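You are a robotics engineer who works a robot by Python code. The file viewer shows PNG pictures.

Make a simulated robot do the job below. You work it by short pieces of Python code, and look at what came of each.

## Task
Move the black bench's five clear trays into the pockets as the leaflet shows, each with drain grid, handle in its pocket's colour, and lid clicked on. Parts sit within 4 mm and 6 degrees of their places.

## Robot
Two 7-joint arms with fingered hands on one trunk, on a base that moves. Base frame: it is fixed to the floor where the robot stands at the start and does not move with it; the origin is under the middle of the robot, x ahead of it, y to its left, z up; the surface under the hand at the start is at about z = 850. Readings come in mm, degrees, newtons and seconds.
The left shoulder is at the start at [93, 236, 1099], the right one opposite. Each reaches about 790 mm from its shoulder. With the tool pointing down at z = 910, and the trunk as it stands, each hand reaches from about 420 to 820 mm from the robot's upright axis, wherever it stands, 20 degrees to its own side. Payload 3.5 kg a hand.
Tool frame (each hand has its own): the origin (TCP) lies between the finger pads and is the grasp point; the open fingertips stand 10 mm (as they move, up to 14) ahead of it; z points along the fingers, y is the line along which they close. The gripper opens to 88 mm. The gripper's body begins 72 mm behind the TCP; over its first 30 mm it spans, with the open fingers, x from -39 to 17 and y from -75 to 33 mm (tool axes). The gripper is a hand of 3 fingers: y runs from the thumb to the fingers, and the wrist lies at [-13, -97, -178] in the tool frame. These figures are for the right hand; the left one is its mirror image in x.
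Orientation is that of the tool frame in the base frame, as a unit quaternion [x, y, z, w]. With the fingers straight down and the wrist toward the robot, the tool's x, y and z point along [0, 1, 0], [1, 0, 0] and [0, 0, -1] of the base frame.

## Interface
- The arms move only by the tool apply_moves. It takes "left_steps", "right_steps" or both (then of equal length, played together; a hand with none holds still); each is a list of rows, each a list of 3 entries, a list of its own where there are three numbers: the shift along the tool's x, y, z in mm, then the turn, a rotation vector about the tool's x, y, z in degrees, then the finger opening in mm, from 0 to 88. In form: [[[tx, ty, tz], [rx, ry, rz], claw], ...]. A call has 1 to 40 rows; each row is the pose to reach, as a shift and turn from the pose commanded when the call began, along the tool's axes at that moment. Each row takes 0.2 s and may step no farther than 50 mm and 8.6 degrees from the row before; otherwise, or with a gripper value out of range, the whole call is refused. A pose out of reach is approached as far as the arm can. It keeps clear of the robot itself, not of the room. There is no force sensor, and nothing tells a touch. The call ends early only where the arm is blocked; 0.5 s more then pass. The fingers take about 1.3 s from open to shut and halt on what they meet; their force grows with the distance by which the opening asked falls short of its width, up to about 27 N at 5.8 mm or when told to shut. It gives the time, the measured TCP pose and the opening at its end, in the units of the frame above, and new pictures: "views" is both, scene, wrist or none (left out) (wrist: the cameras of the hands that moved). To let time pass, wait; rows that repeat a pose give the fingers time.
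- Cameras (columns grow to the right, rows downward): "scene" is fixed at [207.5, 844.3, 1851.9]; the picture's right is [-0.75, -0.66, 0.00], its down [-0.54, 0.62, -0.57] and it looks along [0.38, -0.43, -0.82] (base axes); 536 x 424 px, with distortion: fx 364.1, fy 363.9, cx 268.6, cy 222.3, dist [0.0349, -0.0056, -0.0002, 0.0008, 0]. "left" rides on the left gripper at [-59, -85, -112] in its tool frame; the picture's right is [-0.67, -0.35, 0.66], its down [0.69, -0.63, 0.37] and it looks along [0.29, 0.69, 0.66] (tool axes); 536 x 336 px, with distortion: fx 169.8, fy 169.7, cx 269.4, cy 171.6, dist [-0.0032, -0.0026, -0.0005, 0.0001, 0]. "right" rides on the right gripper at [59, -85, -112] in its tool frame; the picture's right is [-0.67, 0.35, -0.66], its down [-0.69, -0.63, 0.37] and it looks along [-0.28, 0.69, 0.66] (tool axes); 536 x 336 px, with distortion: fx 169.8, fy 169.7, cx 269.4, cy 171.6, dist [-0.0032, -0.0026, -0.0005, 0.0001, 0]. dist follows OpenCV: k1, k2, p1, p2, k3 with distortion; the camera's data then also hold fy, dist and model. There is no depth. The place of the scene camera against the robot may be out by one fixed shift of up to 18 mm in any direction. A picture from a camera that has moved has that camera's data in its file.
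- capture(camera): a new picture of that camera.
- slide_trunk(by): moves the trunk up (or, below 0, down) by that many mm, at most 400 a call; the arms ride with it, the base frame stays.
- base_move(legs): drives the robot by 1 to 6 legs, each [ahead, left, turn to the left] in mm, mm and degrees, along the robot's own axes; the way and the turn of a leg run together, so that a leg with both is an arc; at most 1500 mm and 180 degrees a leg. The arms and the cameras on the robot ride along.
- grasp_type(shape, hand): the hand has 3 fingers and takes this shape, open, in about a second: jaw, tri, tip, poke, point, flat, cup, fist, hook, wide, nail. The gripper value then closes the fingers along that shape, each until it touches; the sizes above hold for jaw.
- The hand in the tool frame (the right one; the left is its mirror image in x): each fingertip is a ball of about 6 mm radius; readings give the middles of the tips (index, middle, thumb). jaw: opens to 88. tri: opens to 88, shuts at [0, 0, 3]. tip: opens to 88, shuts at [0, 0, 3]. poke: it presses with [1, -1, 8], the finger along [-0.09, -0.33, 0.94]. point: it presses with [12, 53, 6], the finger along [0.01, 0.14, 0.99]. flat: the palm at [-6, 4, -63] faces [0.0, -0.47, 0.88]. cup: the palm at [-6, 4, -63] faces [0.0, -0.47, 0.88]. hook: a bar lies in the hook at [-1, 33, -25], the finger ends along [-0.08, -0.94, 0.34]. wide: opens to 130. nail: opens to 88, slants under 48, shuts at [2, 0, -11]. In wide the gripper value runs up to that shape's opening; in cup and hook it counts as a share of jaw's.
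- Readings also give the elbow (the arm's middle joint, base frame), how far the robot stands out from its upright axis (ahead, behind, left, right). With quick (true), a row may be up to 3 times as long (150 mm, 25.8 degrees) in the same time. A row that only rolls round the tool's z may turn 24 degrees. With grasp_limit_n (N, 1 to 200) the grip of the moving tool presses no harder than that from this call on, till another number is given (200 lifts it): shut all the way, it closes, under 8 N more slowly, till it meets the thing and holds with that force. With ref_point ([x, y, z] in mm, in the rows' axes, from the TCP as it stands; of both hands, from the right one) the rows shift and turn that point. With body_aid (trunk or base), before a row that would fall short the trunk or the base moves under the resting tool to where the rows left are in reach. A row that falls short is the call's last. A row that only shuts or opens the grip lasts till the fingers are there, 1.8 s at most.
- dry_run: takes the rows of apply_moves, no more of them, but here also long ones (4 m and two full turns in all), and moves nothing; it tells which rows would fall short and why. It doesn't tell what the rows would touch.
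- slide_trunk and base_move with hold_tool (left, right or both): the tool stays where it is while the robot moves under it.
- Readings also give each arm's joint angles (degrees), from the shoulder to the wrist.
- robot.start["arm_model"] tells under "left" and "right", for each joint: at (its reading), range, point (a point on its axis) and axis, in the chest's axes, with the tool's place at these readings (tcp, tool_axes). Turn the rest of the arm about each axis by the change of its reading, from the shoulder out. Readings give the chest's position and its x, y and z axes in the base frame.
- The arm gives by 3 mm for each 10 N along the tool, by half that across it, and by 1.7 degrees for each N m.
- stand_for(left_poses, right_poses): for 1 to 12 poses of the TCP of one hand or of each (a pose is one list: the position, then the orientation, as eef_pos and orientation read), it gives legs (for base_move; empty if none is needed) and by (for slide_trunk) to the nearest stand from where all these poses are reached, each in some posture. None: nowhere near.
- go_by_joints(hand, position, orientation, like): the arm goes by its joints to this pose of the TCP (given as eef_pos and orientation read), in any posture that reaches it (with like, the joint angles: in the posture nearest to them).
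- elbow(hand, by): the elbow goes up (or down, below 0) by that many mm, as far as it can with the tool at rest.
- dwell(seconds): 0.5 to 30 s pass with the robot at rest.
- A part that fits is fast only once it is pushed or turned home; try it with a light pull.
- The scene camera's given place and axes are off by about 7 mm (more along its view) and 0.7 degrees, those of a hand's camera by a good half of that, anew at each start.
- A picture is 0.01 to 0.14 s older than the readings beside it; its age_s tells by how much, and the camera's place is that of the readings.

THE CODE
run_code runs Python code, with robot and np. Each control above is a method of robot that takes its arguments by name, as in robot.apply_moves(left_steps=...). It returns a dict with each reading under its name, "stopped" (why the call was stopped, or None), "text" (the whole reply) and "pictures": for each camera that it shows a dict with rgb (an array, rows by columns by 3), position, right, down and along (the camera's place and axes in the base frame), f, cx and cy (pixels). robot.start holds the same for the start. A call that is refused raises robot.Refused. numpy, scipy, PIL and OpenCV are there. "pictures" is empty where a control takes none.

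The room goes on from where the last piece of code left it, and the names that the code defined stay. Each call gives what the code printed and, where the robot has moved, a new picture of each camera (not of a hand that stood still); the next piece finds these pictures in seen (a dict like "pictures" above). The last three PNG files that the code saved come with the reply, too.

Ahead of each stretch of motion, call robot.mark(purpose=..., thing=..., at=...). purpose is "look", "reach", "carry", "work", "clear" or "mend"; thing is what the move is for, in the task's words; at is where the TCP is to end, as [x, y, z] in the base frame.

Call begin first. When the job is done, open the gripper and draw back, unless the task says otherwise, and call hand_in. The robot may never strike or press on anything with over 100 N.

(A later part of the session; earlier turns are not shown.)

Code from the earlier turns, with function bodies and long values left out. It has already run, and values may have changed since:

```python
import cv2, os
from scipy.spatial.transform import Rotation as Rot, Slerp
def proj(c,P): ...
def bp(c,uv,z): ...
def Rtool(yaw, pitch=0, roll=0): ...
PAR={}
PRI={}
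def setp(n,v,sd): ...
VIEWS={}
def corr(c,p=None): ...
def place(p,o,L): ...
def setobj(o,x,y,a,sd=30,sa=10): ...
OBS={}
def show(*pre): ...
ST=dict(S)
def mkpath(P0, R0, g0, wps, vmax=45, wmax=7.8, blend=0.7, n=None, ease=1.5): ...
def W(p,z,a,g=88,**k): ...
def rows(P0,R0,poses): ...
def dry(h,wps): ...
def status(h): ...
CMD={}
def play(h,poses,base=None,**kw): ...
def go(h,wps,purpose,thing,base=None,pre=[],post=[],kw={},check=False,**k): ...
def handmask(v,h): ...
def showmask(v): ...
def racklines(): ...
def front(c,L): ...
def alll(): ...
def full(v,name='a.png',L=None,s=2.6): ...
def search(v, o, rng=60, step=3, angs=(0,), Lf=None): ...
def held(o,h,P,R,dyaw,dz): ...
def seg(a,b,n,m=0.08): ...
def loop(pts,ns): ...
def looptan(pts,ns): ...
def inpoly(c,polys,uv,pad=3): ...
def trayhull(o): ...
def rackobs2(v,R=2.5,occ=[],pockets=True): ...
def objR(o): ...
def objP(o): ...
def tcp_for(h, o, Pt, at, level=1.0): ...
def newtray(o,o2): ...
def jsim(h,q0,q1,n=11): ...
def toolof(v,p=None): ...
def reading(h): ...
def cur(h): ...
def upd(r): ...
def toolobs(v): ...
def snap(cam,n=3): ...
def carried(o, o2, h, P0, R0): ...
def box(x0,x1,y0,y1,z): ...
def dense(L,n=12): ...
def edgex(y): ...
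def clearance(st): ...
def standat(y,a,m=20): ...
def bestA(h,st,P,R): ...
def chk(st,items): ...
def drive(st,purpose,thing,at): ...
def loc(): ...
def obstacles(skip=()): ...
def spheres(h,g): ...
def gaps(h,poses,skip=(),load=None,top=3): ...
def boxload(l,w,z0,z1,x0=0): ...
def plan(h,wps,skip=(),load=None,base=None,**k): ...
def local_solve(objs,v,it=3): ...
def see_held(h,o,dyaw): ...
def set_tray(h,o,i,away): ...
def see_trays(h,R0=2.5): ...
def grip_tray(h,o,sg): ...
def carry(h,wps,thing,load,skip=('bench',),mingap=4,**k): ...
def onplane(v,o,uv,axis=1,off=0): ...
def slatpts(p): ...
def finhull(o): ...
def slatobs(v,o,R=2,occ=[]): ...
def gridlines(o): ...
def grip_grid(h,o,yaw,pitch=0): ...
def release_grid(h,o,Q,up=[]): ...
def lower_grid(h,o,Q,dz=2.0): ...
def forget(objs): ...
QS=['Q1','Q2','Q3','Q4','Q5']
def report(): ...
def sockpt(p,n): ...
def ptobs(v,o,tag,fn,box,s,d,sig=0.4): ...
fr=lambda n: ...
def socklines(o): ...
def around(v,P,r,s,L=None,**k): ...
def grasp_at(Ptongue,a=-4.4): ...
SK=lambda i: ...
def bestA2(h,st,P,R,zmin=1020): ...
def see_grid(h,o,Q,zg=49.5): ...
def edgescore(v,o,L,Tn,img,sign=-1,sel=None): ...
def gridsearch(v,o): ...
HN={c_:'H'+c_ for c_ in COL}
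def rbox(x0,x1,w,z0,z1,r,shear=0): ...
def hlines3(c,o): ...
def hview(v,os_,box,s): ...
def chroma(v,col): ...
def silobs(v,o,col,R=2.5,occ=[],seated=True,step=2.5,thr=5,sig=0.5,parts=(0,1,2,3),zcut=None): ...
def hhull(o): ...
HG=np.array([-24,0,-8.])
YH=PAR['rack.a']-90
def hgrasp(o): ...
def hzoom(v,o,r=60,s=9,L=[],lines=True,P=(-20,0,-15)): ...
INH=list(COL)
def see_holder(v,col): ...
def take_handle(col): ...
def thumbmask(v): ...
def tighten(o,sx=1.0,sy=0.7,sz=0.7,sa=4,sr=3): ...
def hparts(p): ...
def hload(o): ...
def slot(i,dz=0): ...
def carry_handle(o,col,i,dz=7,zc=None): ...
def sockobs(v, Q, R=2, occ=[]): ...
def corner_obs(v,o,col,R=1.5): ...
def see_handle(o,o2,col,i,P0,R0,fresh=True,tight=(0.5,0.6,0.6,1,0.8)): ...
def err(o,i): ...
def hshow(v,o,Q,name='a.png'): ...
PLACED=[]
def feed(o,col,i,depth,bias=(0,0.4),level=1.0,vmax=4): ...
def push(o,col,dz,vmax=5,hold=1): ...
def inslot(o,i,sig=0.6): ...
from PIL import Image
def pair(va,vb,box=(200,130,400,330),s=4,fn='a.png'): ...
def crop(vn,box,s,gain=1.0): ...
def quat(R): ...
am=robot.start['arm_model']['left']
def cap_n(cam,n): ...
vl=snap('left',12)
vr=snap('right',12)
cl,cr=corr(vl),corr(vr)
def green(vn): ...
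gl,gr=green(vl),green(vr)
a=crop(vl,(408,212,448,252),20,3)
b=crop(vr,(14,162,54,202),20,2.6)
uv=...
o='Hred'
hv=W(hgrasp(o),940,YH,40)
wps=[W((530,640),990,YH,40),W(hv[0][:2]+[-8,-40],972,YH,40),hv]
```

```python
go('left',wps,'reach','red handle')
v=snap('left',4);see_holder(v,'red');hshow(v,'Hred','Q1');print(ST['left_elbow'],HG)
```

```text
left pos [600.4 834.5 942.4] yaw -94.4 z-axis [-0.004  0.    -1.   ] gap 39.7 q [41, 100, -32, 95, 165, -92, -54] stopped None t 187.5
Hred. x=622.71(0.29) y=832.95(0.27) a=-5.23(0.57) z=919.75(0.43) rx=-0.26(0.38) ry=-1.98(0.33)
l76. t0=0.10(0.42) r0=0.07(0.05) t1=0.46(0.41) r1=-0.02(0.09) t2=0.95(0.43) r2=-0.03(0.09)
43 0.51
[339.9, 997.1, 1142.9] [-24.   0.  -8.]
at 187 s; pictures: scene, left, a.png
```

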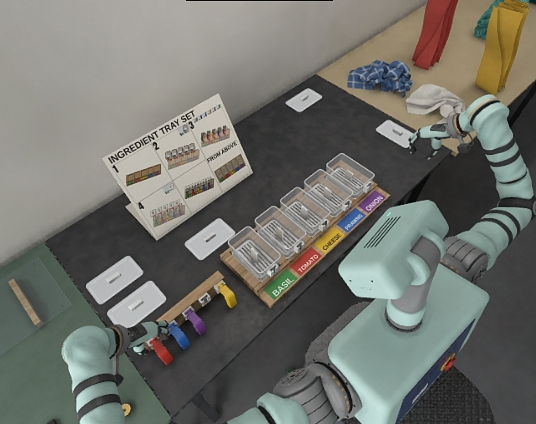

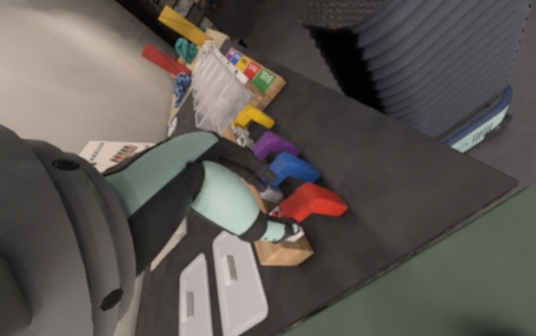

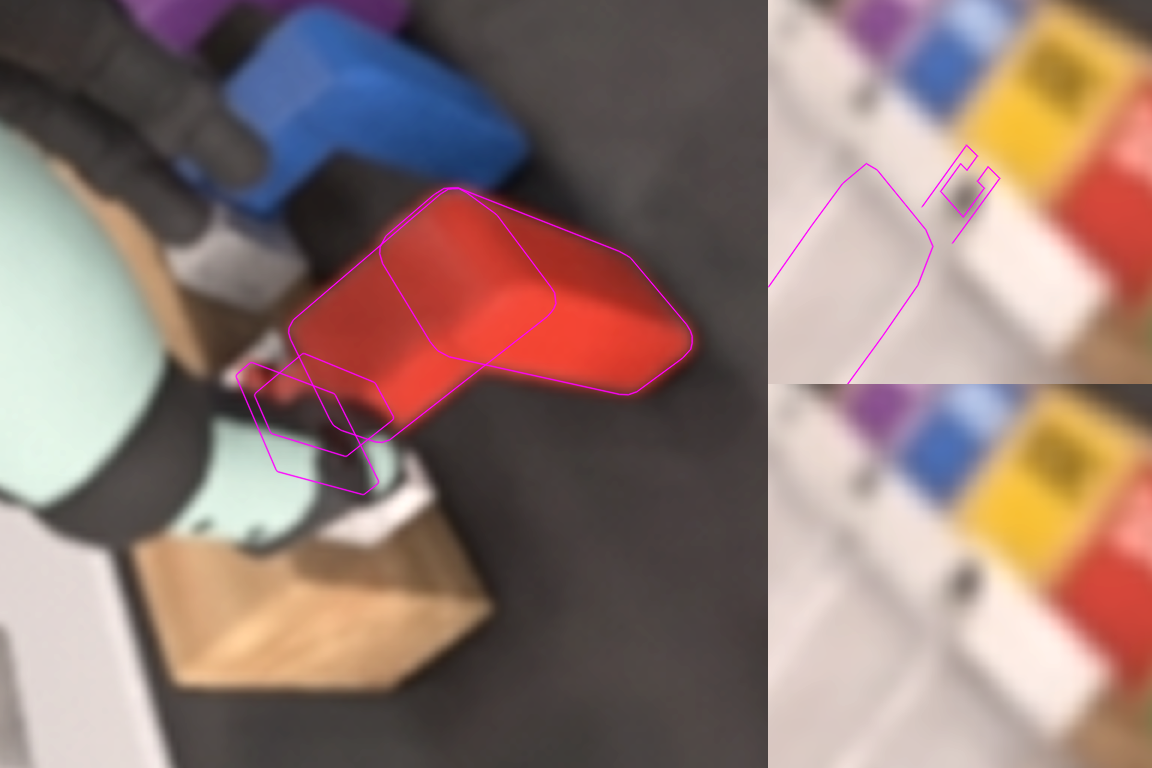

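```python
def pick_handle(col,k):
    Pg=hgrasp(HN[col]);t=dry('left',[(Pg+[0,0,12],Rtool(YH),38),(Pg,Rtool(YH),36)]);assert 'every row' in t,t
    Pg,Rg=take_handle(col)
    vg=snap('left',4)
    go('left',[(Pg+[0,0,38],Rg,0)],'carry',col+' handle',vmax=10,ease=1,base=CMD['left'])
    INH.remove(col)
    v=snap('left',5);thumbmask(v)
    carried(HN[col],k,'left',*toolof(vg));tighten(k,1.5,1.5,1.0);show(k+'.')
    for R_ in (3,2.5,2):
        rackobs2(v,2.5,[trayhull(t) for t in QS],pockets=False)
        silobs(v,k,col,R_,seated=False,parts=(2,3),step=2);local_solve([k],v)
    show(k+'.',v+'.');hshow(v,k,'Q1');print(ST['left_fingertips']);return vg,v
vg,v=pick_handle('red','kr')
```

```text
left pos [598.7 835.  914.7] yaw -94.5 z-axis [ 0.     0.004 -1.   ] gap 15.4 q [38, 99, -32, 96, 161, -88, -57] stopped None t 190.3
[[0.0, 13.8, 2.2], [9.5, 13.5, 3.0], [0.7, -14.3, 1.6]]
left pos [597.9 834.  950.9] yaw -94.5 z-axis [ 0.     0.004 -1.   ] gap 14.0 q [36, 99, -24, 95, 164, -95, -50] stopped None t 192.5
kr. x=623.96(-1.00) y=833.19(-1.00) a=-5.16(-1.00) z=956.42(-1.00) rx=-0.23(-1.00) ry=-2.05(-1.00)
kr. x=620.93(0.51) y=832.80(0.78) a=-7.89(0.76) z=956.80(0.67) rx=-1.23(0.51) ry=-1.61(0.44)
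l78. t0=-0.15(0.51) r0=0.03(0.05) t1=-0.04(0.51) r1=-0.02(0.09) t2=0.15(0.53) r2=0.01(0.11)
[[-6.5, 13.6, 3.2], [9.5, 13.5, 3.0], [-1.0, -14.8, 1.4]]
at 192 s; pictures: scene, left, a.png
```

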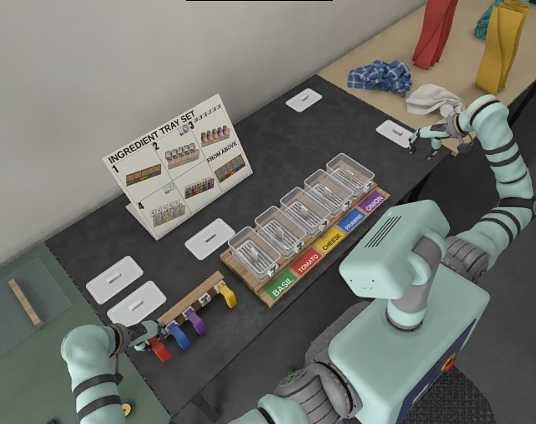

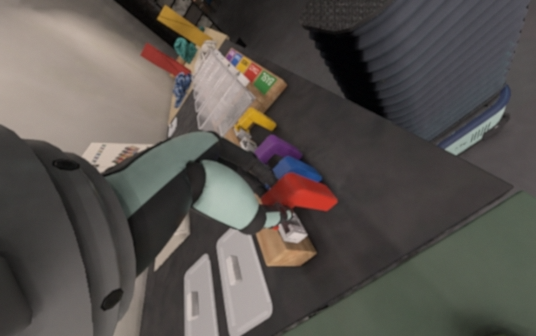

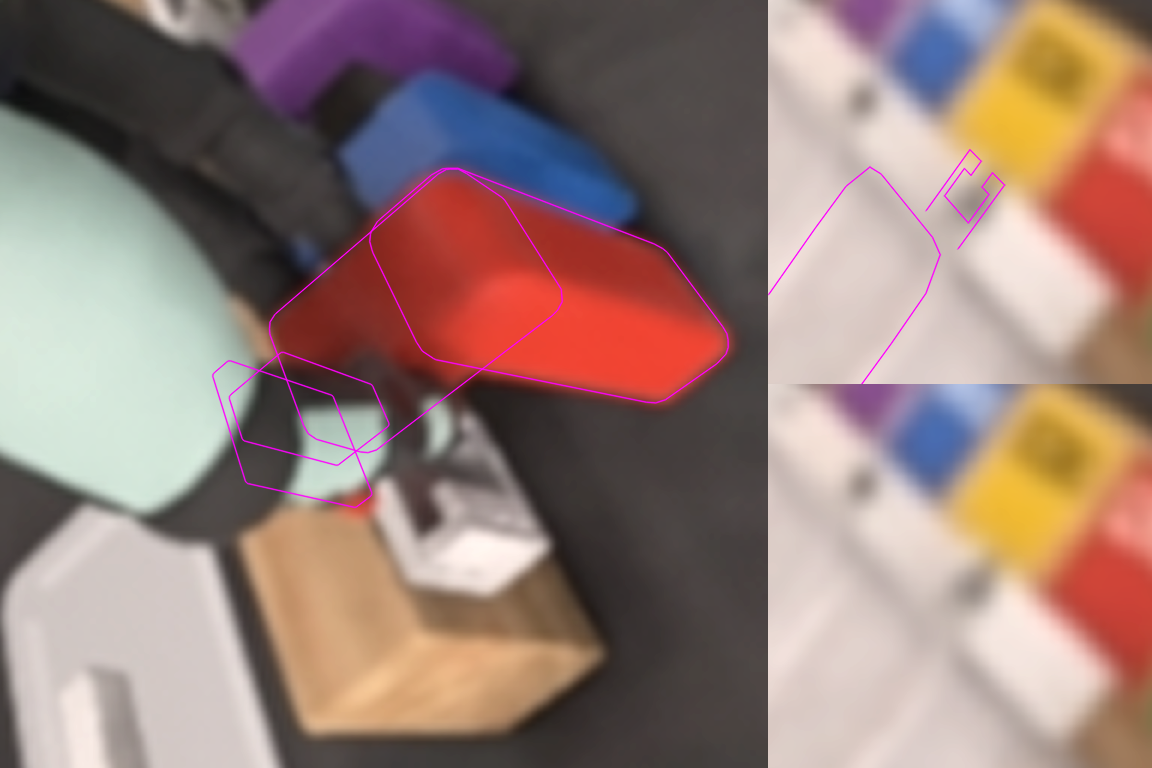

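```python
print([k[:-2] for k in PAR if k.startswith('k') and k.endswith('.x')])
def tz_(v,o):
    c=corr(v);return np.hstack([around(v,place(PAR,o,(2,10,-26)),10,30,hlines3(c,o),tick=0,gain=1.2),around(v,place(PAR,o,(2,10,-26)),10,30,None,tick=0,gain=1.2)])
Image.fromarray(np.vstack([tz_('l59','kg'),tz_(v,'kr')])).save('a.png')
for q,o in (('l59','kg'),(v,'kr')):
    P,R=toolof(q);print(((objP(o)-P)@R).round(1),np.degrees(Rot.from_matrix((R@np.diag([1,-1,-1])).T@objR(o)).as_rotvec()).round(1),((place(PAR,o,[0,0,-26])-P)@R).round(1))
```

```text
['kg', 'kg2', 'kg3', 'kg4', 'kg5', 'kr']
[26.1 -0.5 -4.6] [2.3 0.  0. ] [26.1 -1.5 21.3]
[22.2  0.  -6.4] [-1.6 -1.6 -3.4] [22.9  0.8 19.6]
at 192 s; pictures: a.png
```

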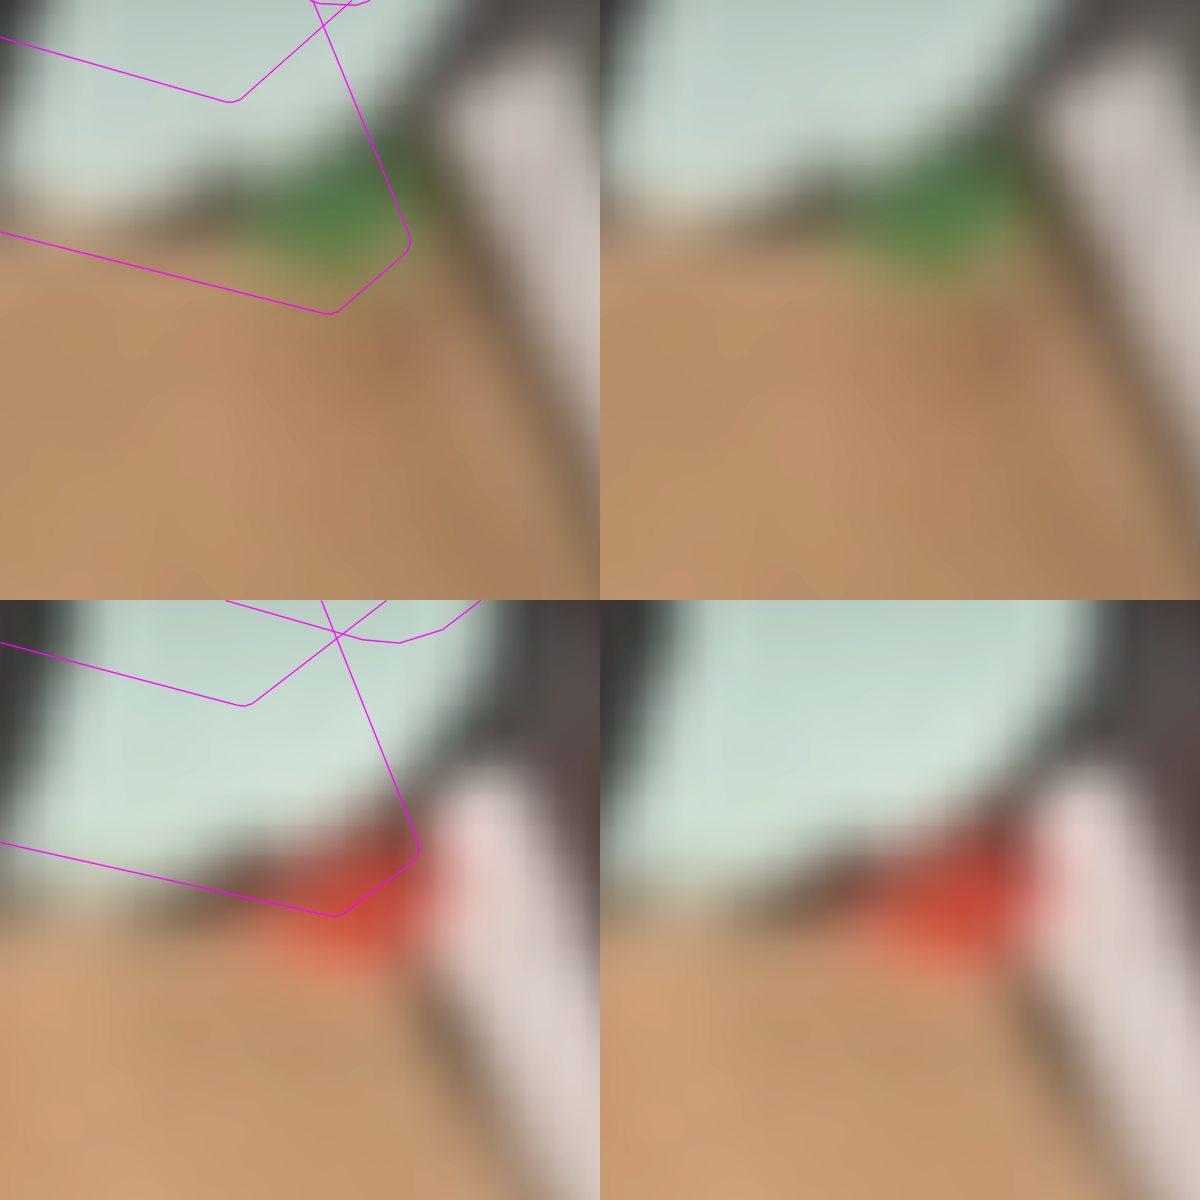

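```python
def tcorner(v,col,o):
    c=corr(v);u=proj(c,place(PAR,o,(2,9.7,-26)));x0,y0=int(u[0])-6,int(u[1])-5
    im=chroma(v,col)[y0:y0+12,x0:x0+12];Z=cv2.resize(im,None,fx=10,fy=10,interpolation=cv2.INTER_CUBIC)
    bg=np.median(Z[-25:,:70]);pk=Z.max();M=Z>bg+0.45*(pk-bg)
    n,lab=cv2.connectedComponents(M.astype(np.uint8));M=lab==lab[np.unravel_index(Z.argmax(),Z.shape)]
    yy,xx=np.nonzero(M);P=np.c_[(xx+.5)/10-.5+x0,(yy+.5)/10-.5+y0]
    # two supporting lines: along the tongue's back edge and along its foot
    a=proj(c,place(PAR,o,(2,9.7,-20)))-u;b=proj(c,place(PAR,o,(-2,9.7,-26)))-u
    N=[]
    for t in (a,b):
        n_=np.array([-t[1],t[0]])/np.linalg.norm(t);N.append(n_*np.sign(n_[1]))
    N=np.array(N);d=np.array([np.percentile(P@n_,99.5) for n_ in N]);return N,d,d-N@u,pk-bg
print(tcorner('l59','green','kg'),tcorner(v,'red','kr'))
```

```text
(array([[-0.2430733 ,  0.97000792],
       [ 0.65335912,  0.75704813]]), array([157.38537755, 354.94929801]), array([-1.11633545, -0.34021696]), np.float64(58.184153232973316)) (array([[-0.21634639,  0.97631667],
       [ 0.59766567,  0.80174544]]), array([164.88568593, 349.48351011]), array([1.45822189, 2.20102232]), np.float64(81.59363625697907))
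at 192 s; pictures: none, as the robot has not moved
```

```python
def cornerobs(v,o,col,off=(-0.7,-0.1),sig=0.2):
    N,d,e,pk=tcorner(v,col,o);print('corner',e.round(2),round(pk))
    OBS[(v,o,'corner')]=lambda p:(N@proj(corr(v,p),place(p,o,(2,9.7,-26)))+np.array(off)-d)/sig
def inhand(v,o):
    P,R=toolof(v);print(((objP(o)-P)@R).round(1),np.degrees(Rot.from_matrix((R@np.diag([1,-1,-1])).T@objR(o)).as_rotvec()).round(1),((place(PAR,o,[0,0,-26])-P)@R).round(1))
PRI['kr.a']=(-94.5+90,1.5)
cornerobs(v,'kr','red')
for R_ in (2.5,2):
    silobs(v,'kr','red',R_,seated=False,parts=(2,3),step=2,sig=0.8);local_solve(['kr'],v)
show('kr.');inhand(v,'kr');r_=OBS[(v,'kr','sil')](PAR)*0.8;print(np.median(np.abs(r_)).round(2),r_.mean().round(2),OBS[(v,'kr','corner')](PAR))
P0_,R0_=carry_handle('kr','red',2)
v=see_handle('kr','kr2','red',2,P0_,R0_)
```

```text
corner [1.46 2.2 ] 82
kr. x=621.31(0.57) y=834.67(0.68) a=-4.63(0.41) z=957.44(0.67) rx=0.03(0.65) ry=-1.05(0.57)
[22.4 -2.2 -7.3] [-0.3 -1.1 -0.2] [22.9 -2.1 18.7]
0.23 -0.1 [-0.92406704 -0.22742761]
14 rows every row is in reach [('Q2s', (np.float64(2.6), 13, 18)), ('Q2', (np.float64(5.6), 13, 27)), ('rack', (np.float64(28.4), 13, 78))]
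left pos [491.2 371.7 961.3] yaw -94.8 z-axis [-0.018  0.003 -1.   ] gap 14.2 q [87, 36, -55, 115, 108, -82, 31] stopped None t 196.2
[542.0, 744.3, 1061.5] [[-6.5, 13.6, 3.2], [9.5, 13.5, 3.0], [-1.0, -14.8, 1.4]]
kr2. x=514.27(-1.00) y=371.98(-1.00) a=-4.97(-1.00) z=967.69(-1.00) rx=-0.08(-1.00) ry=-0.11(-1.00)
kr2. x=515.27(0.27) y=372.43(0.44) a=-5.37(0.58) z=967.37(0.42) rx=-0.09(0.48) ry=1.45(0.36)
Q2. x=595.26(0.34) y=365.09(0.23) a=-5.02(0.19) z=871.19(0.22)
l79. t0=0.48(0.31) r0=0.02(0.06) t1=-0.51(0.24) r1=0.01(0.06) t2=0.27(0.19) r2=0.04(0.05)
tongue foot rel. slot mouth [0.38 0.27 8.82] yaw -0.3
at 196 s; pictures: scene, left, a.png
```

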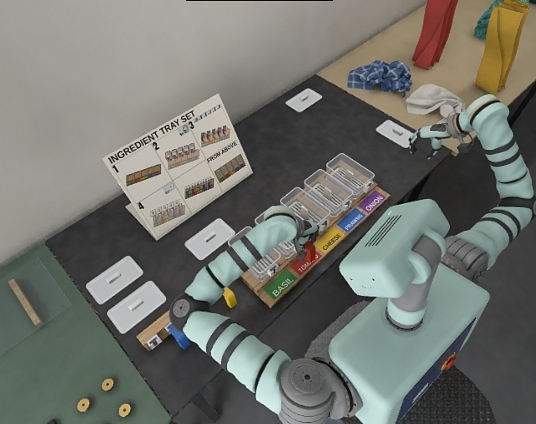

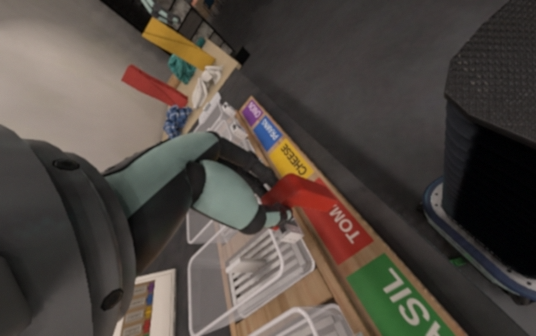

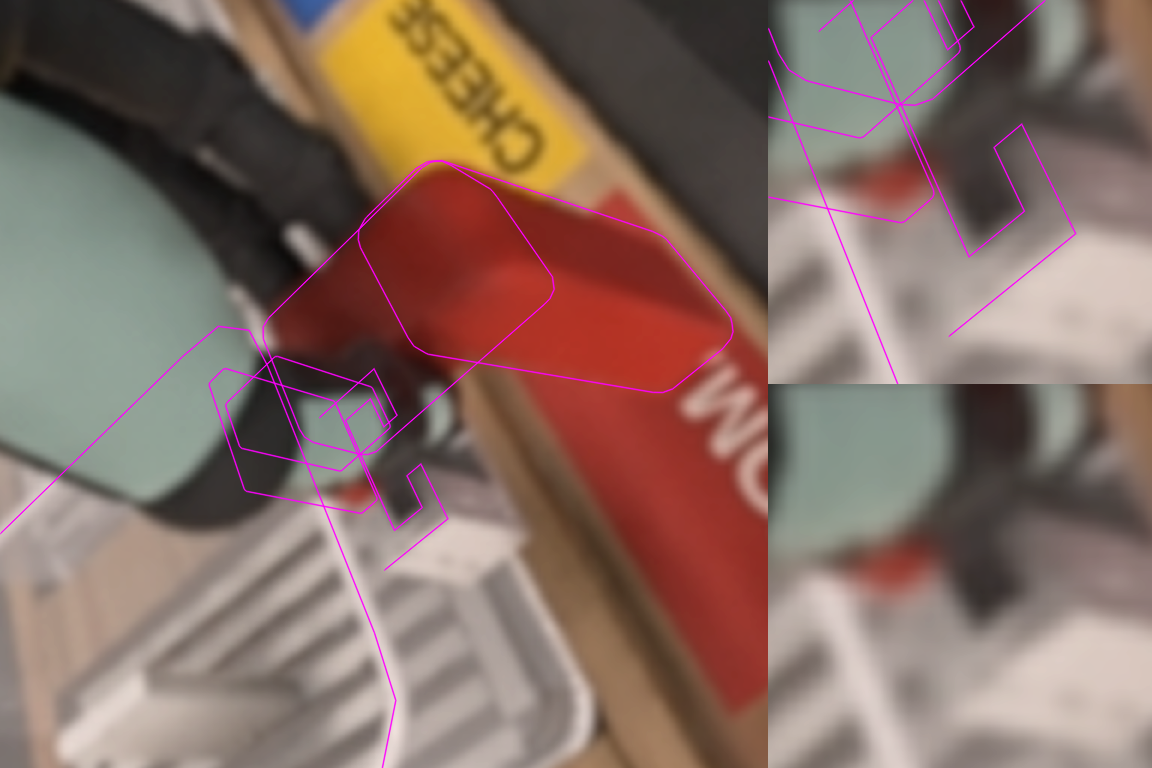

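```python
def refine(v,o,o2,col,i,P0,R0,tight=(0.5,0.6,0.6,1,0.8)):
    carried(o,o2,'left',P0,R0);tighten(o2,*tight);cornerobs(v,o2,col)
    for R_ in (2,):
        silobs(v,o2,col,R_,seated=False,parts=(2,3),step=2,thr=4,sig=1.5);local_solve([o2],v)
    show(o2+'.');err(o2,i);inhand(v,o2)
refine(v,'kr','kr2','red',2,P0_,R0_)
P0_,R0_=feed('kr2','red',2,5,bias=(0,0.0))
v=see_handle('kr2','kr3','red',2,P0_,R0_,tight=(0.6,0.6,1,1,0.8))
```

```text
corner [-0.04  0.12] 55
kr2. x=514.67(0.34) y=372.29(0.35) a=-5.15(0.57) z=967.81(0.44) rx=-0.04(0.62) ry=0.22(0.53)
tongue foot rel. slot mouth [0.35 0.1  9.24] yaw -0.1
[22.8 -2.5 -7.4] [-0.3 -0.7 -0.4] [23.2 -2.4 18.6]
left pos [491.7 373.5 946.5] yaw -94.8 z-axis [-0.016  0.005 -1.   ] gap 14.2 q [85, 36, -56, 115, 105, -81, 31] stopped None t 197.5
aim [491.2 371.6 946.4] [[-6.5, 13.6, 3.2], [9.5, 13.5, 3.0], [-1.0, -14.8, 1.4]]
kr3. x=514.41(-1.00) y=372.93(-1.00) a=-5.18(-1.00) z=953.11(-1.00) rx=-0.16(-1.00) ry=0.09(-1.00)
kr3. x=514.56(0.27) y=372.11(0.46) a=-4.35(0.56) z=952.21(0.48) rx=0.07(0.44) ry=-1.02(0.35)
Q2. x=595.14(0.39) y=365.14(0.24) a=-4.90(0.22) z=871.13(0.22)
l80. t0=0.37(0.31) r0=0.03(0.06) t1=-0.45(0.24) r1=-0.00(0.06) t2=0.17(0.19) r2=0.02(0.05)
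tongue foot rel. slot mouth [ 0.93  0.1  -6.28] yaw 0.6
at 198 s; pictures: scene, left, a.png
```

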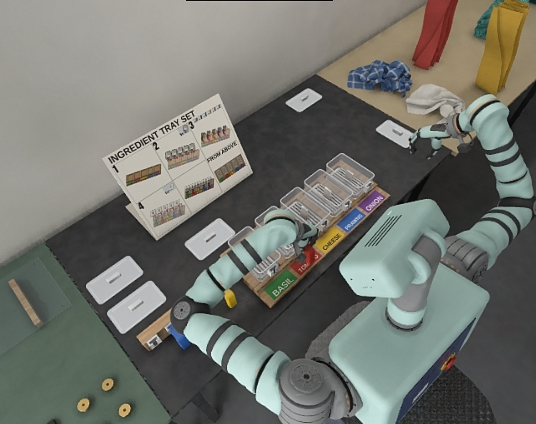

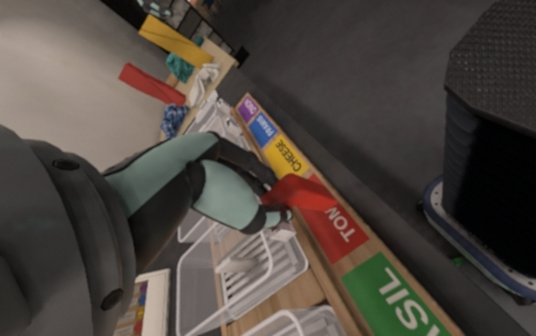

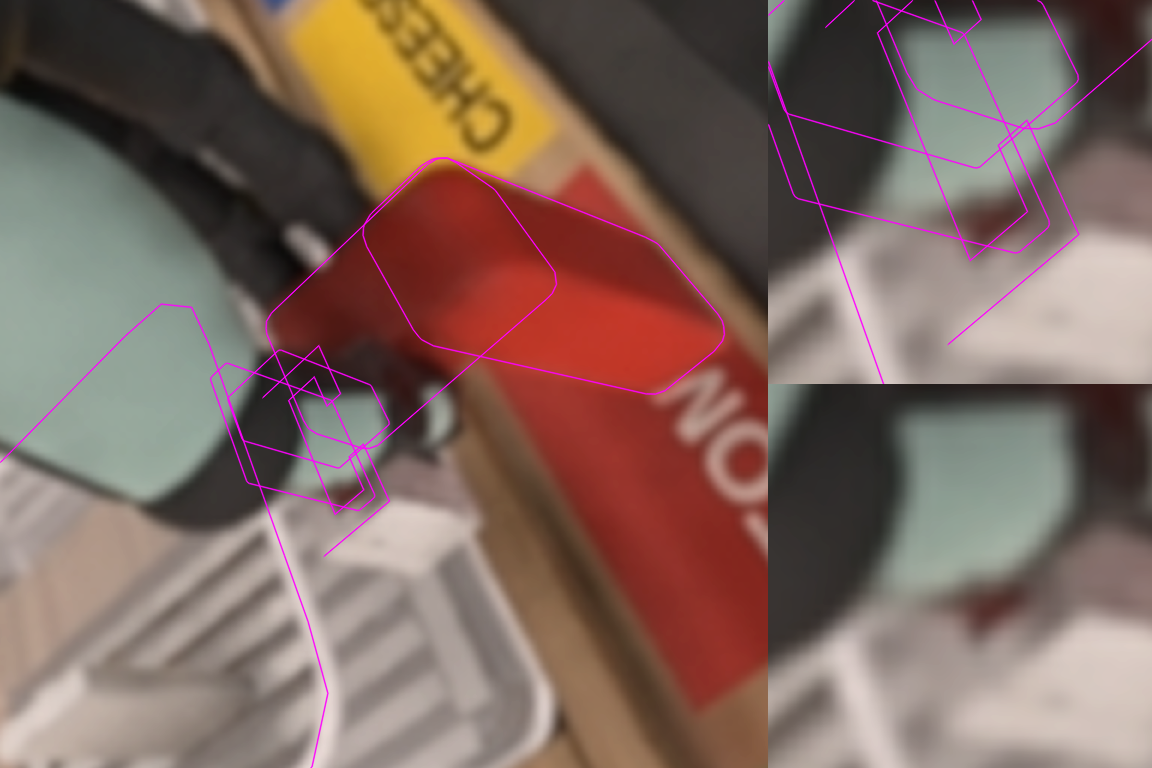

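```python
P0_,R0_=push('kr3','red',17.6,vmax=7,hold=1)
v1=snap('left',4);print(toolof(v1)[0].round(1))
def letgo(h,thing,g):
    Pc,Rc=CMD[h];robot.mark(purpose='clear',thing=thing,at=[float(x) for x in Pc.round(1)])
    play(h,[(Pc,Rc,g)],CMD[h]);status(h);print(ST[h+'_fingertips'])
pair(v,v1)
```

```text
left pos [490.6 372.1 931.1] yaw -94.8 z-axis [-0.016  0.005 -1.   ] gap 14.3 q [83, 36, -57, 115, 103, -80, 30] stopped None t 198.6
aim [491.2 371.6 928.8] [[-6.5, 13.6, 3.2], [9.5, 13.5, 3.0], [-1.0, -14.8, 1.4]]
[491.9 371.1 931. ]
at 199 s; pictures: scene, left, a.png
```

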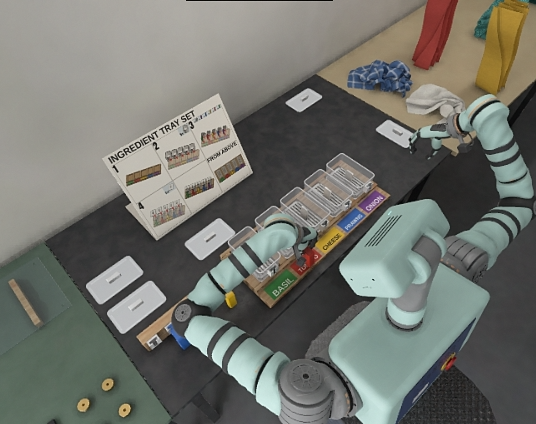

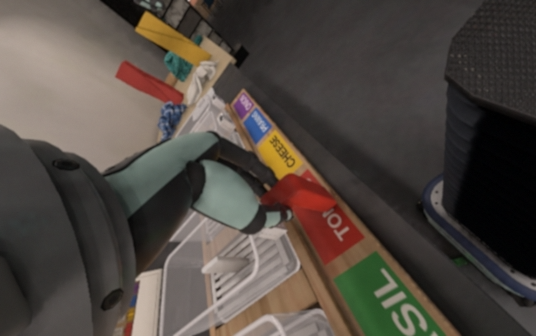

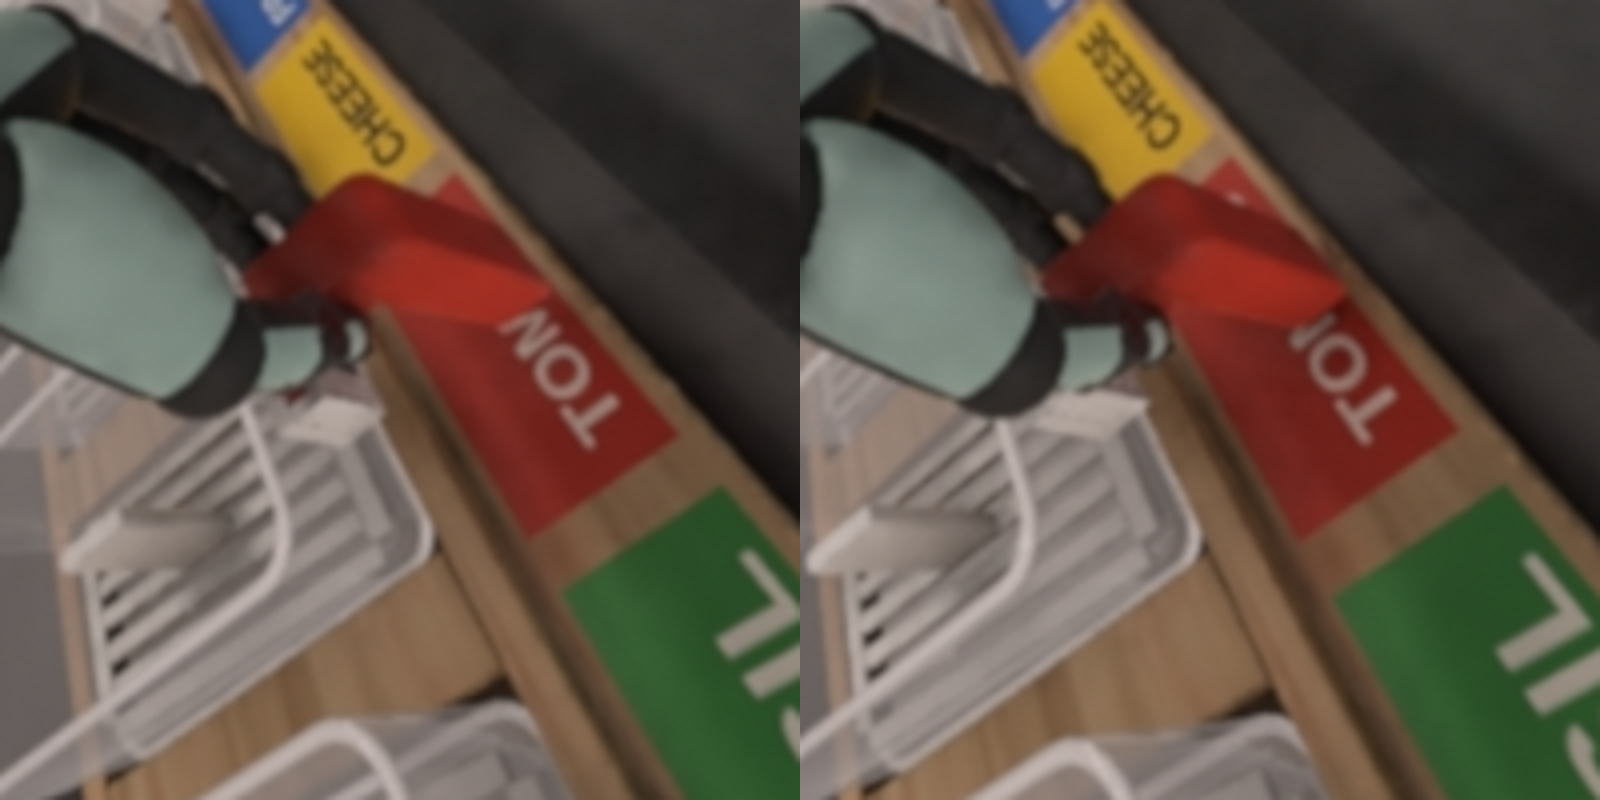

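```python
letgo('left','red handle',40)
v2=snap('left',5);thumbmask(v2);print(toolof(v2)[0].round(1))
def seated(v,o,col,i,sig=0.8,parts=(2,3)):
    Q=f'Q{i}'
    if o+'.x' not in PAR:
        setobj(o,*slot(i)[:2],PAR[Q+'.a'],2,3);setp(o+'.z',937.4,3);setp(o+'.rx',0,3);setp(o+'.ry',-2,3);inslot(o,i)
    for R_ in (3,2.5,2):
        occ=hhull(o)+sum([hhull(h_) for h_ in PLACED if h_!=o],[])
        rackobs2(v,2.5,[trayhull(t) for t in QS]+occ,pockets=False)
        silobs(v,o,col,R_,seated=True,parts=parts,step=2,thr=4,sig=sig);local_solve([o],v)
    show(o+'.');err(o,i);hshow(v,o,Q)
seated(v2,'G2','red',2)
```

```text
left pos [491.3 373.8 930.4] yaw -94.9 z-axis [-0.016  0.003 -1.   ] gap 39.1 q [83, 36, -57, 115, 103, -80, 30] stopped None t 200.0
[[-4.8, 26.2, 3.0], [9.7, 26.1, 4.0], [0.0, -26.8, 2.5]]
[490.3 372.6 930. ]
G2. x=791.15(0.10) y=310.28(0.16) a=85.50(0.15)
tongue foot rel. slot mouth [ 281.34  -37.9  -105.08] yaw 90.4
at 200 s; pictures: scene, left, a.png
```

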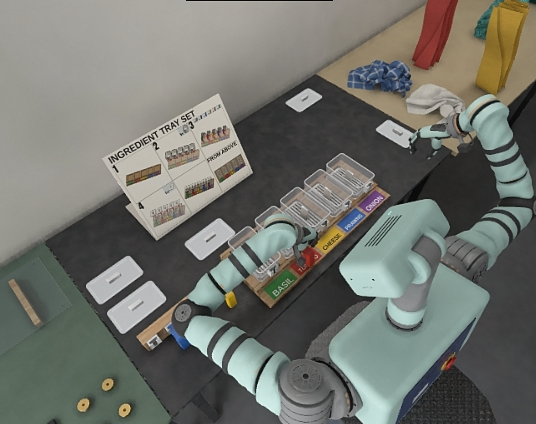

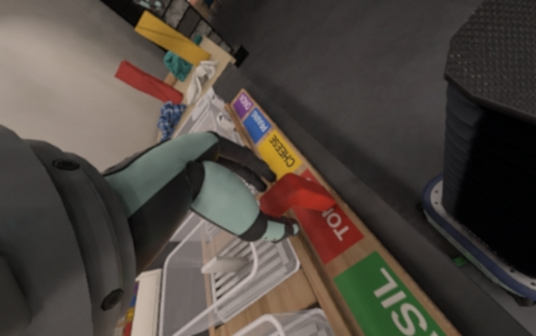

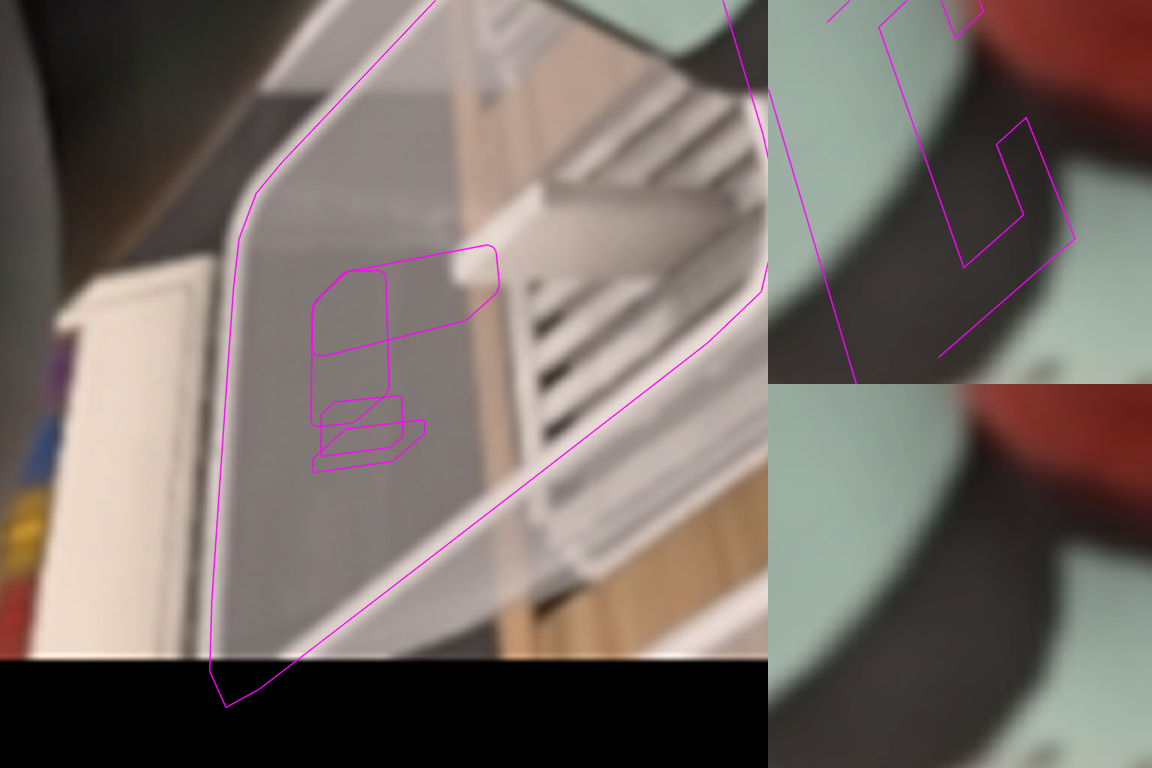

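```python
OBS.pop((v2,'G2','sil'),None)
seated(v2,'J2','red',2)
def leave_to(col,nxt,via=[]):
    Pc,Rc=CMD['left'];hv=W(hgrasp(HN[nxt]),940,YH,40)
    wps=[(Pc+[0,0,22],Rc,40),(Pc+[0,18,50],Rtool(YH),40)]+via+[W(hv[0][:2]+[-25,-30],978,YH,40),hv]
    ps=plan('left',wps,base=CMD['left'],vmax=40);return wps
wps=leave_to('red','yellow')
```

```text
J2. x=513.59(0.42) y=372.00(0.45) a=-3.35(0.78) z=937.34(0.68) rx=0.26(0.82) ry=-2.86(0.54)
tongue foot rel. slot mouth [ 8.000e-01  2.000e-02 -2.112e+01] yaw 1.6
10 rows every row is in reach [('Q2s', (np.float64(6.8), 0, 4)), ('holder', (np.float64(12.1), 9, 0)), ('Q2', (np.float64(15.1), 0, 4))]
at 200 s; pictures: scene, a.png
```

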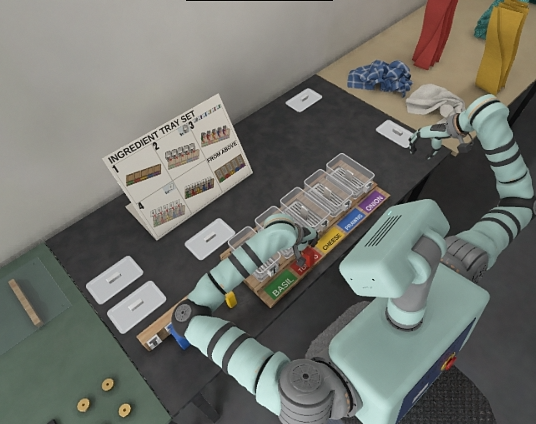

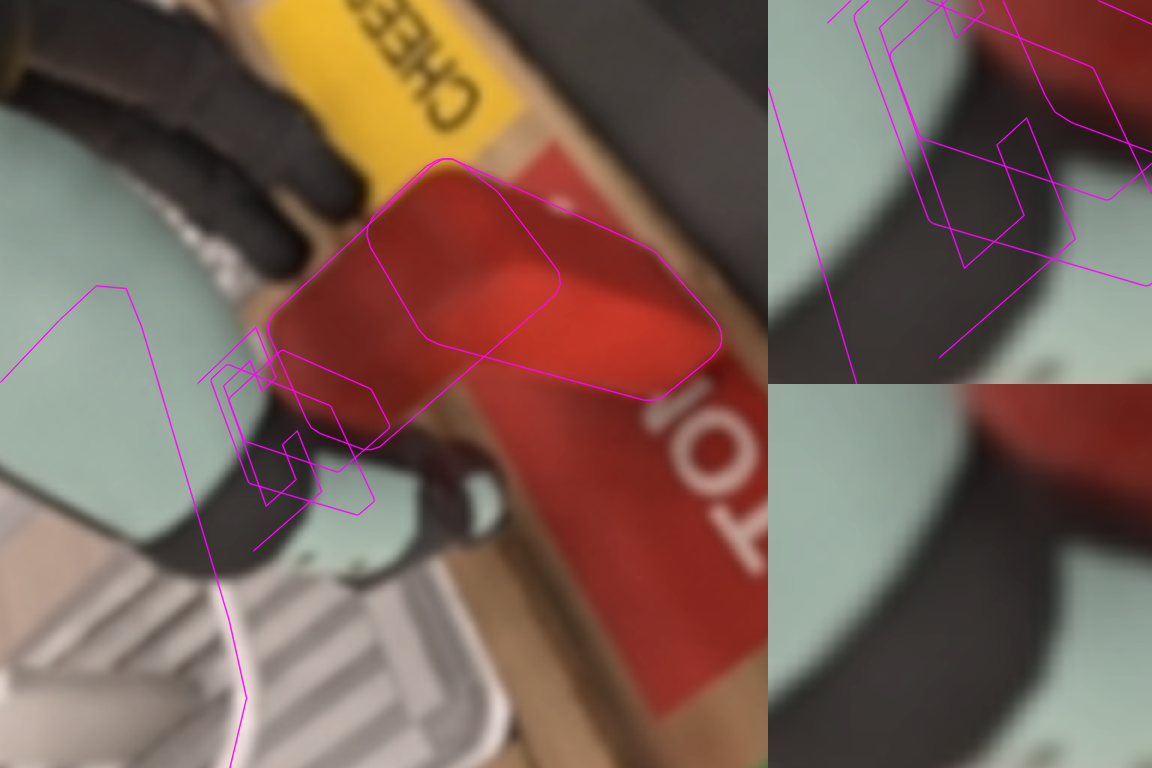

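```python
PLACED.append('J2')
_obst0=obstacles
def obstacles(skip=()):
    B=_obst0(skip)
    for o in PLACED:
        if o not in skip: B[o]=(place(PAR,o,[-27,0,-29]),objR(o),np.array([30,12.5,30.5]))
    return B
print(gaps('left',mkpath(*CMD['left'],40,wps,vmax=40)))
go('left',wps,'reach','yellow handle',base=CMD['left'],vmax=40)
v=snap('left',4);see_holder(v,'yellow');hshow(v,'Hyellow','Q2');print(ST['left_elbow'])
```

```text
[('J2', (np.float64(5.8), 0, 8)), ('Q2s', (np.float64(6.8), 0, 4)), ('holder', (np.float64(12.1), 9, 0))]
left pos [581.9 617.8 939.3] yaw -94.5 z-axis [ 0. -0. -1.] gap 38.9 q [58, 73, -33, 116, 133, -86, -10] stopped None t 202.5
Hyellow. x=605.30(0.10) y=613.94(0.12) a=-4.86(0.27) z=919.76(0.12) rx=-0.15(0.19) ry=-2.74(0.14)
l83. t0=-0.09(0.38) r0=-0.02(0.06) t1=1.47(0.28) r1=0.12(0.09) t2=-0.01(0.38) r2=-0.05(0.09)
43 0.3
[437.5, 945.1, 1056.5]
at 202 s; pictures: scene, left, a.png
```

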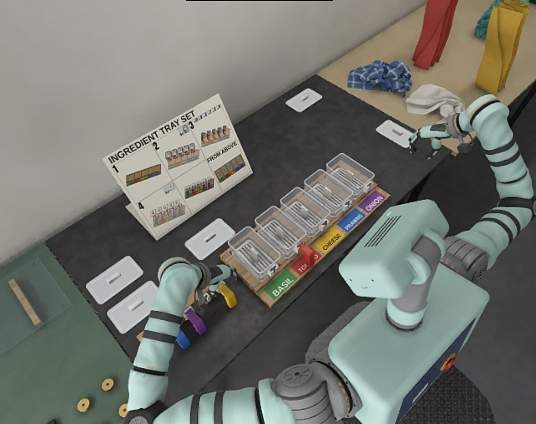

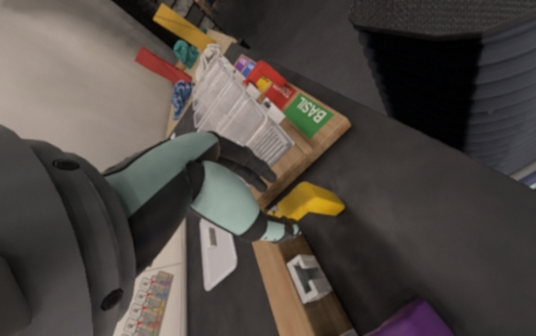

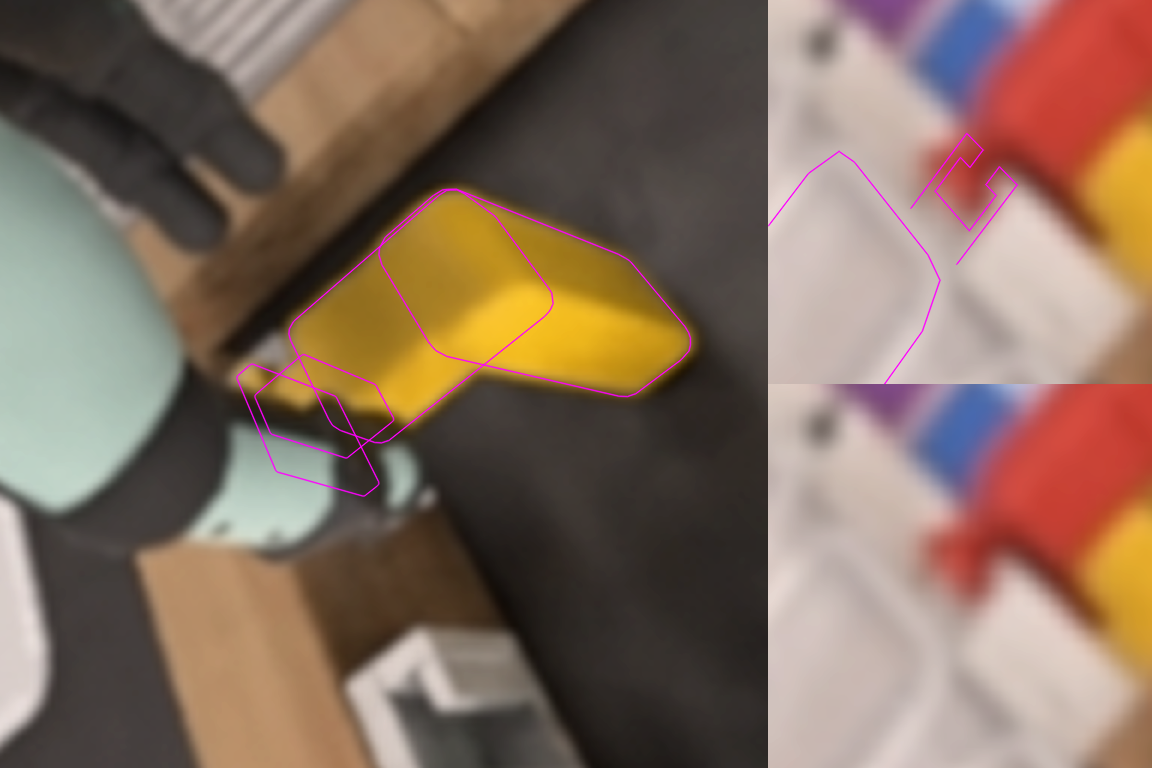

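```python
vg,v=pick_handle('yellow','ky')
def refit_inhand(v,k,col):
    P,R=toolof(v);PRI[k+'.a']=(np.degrees(np.arctan2(R[1,0],R[0,0])),1.5)
    cornerobs(v,k,col)
    for R_ in (2.5,2):
        silobs(v,k,col,R_,seated=False,parts=(2,3),step=2,sig=0.8);local_solve([k],v)
    show(k+'.');inhand(v,k);r_=OBS[(v,k,'sil')](PAR)*0.8;print(np.median(np.abs(r_)).round(2),r_.mean().round(2),OBS[(v,k,'corner')](PAR))
    Image.fromarray(tz_(v,k)).save('b.png')
refit_inhand(v,'ky','yellow')
```

```text
left pos [583.1 615.  916.1] yaw -94.5 z-axis [ 0.     0.002 -1.   ] gap 16.4 q [55, 71, -34, 116, 129, -84, -12] stopped None t 204.7
[[-4.4, 12.6, 3.3], [8.4, 13.4, 3.1], [0.4, -14.9, 2.8]]
left pos [583.2 614.2 952.6] yaw -94.5 z-axis [ 0.     0.002 -1.   ] gap 13.2 q [60, 73, -33, 115, 135, -87, -9] stopped None t 206.0
ky. x=605.09(-1.00) y=613.47(-1.00) a=-4.90(-1.00) z=957.04(-1.00) rx=-0.05(-1.00) ry=-2.76(-1.00)
ky. x=605.88(0.44) y=614.62(0.75) a=-2.12(0.69) z=956.58(0.68) rx=-0.17(0.51) ry=-2.33(0.42)
l85. t0=0.47(0.46) r0=0.01(0.06) t1=0.32(0.42) r1=-0.06(0.09) t2=0.38(0.51) r2=-0.06(0.10)
[[-3.2, 13.8, 2.7], [10.1, 13.1, 3.6], [-1.2, -14.3, 1.3]]
corner [1.22 1.58] 85
ky. x=605.88(0.51) y=615.97(0.67) a=-0.43(0.53) z=957.15(0.70) rx=0.23(0.65) ry=-2.14(0.54)
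[22.9 -2.4 -4.2] [ 0.2 -2.1  4.1] [23.9 -2.6 21.8]
0.22 0.03 [-4.41713848 -2.02535702]
at 206 s; pictures: scene, left, a.png, b.png
```

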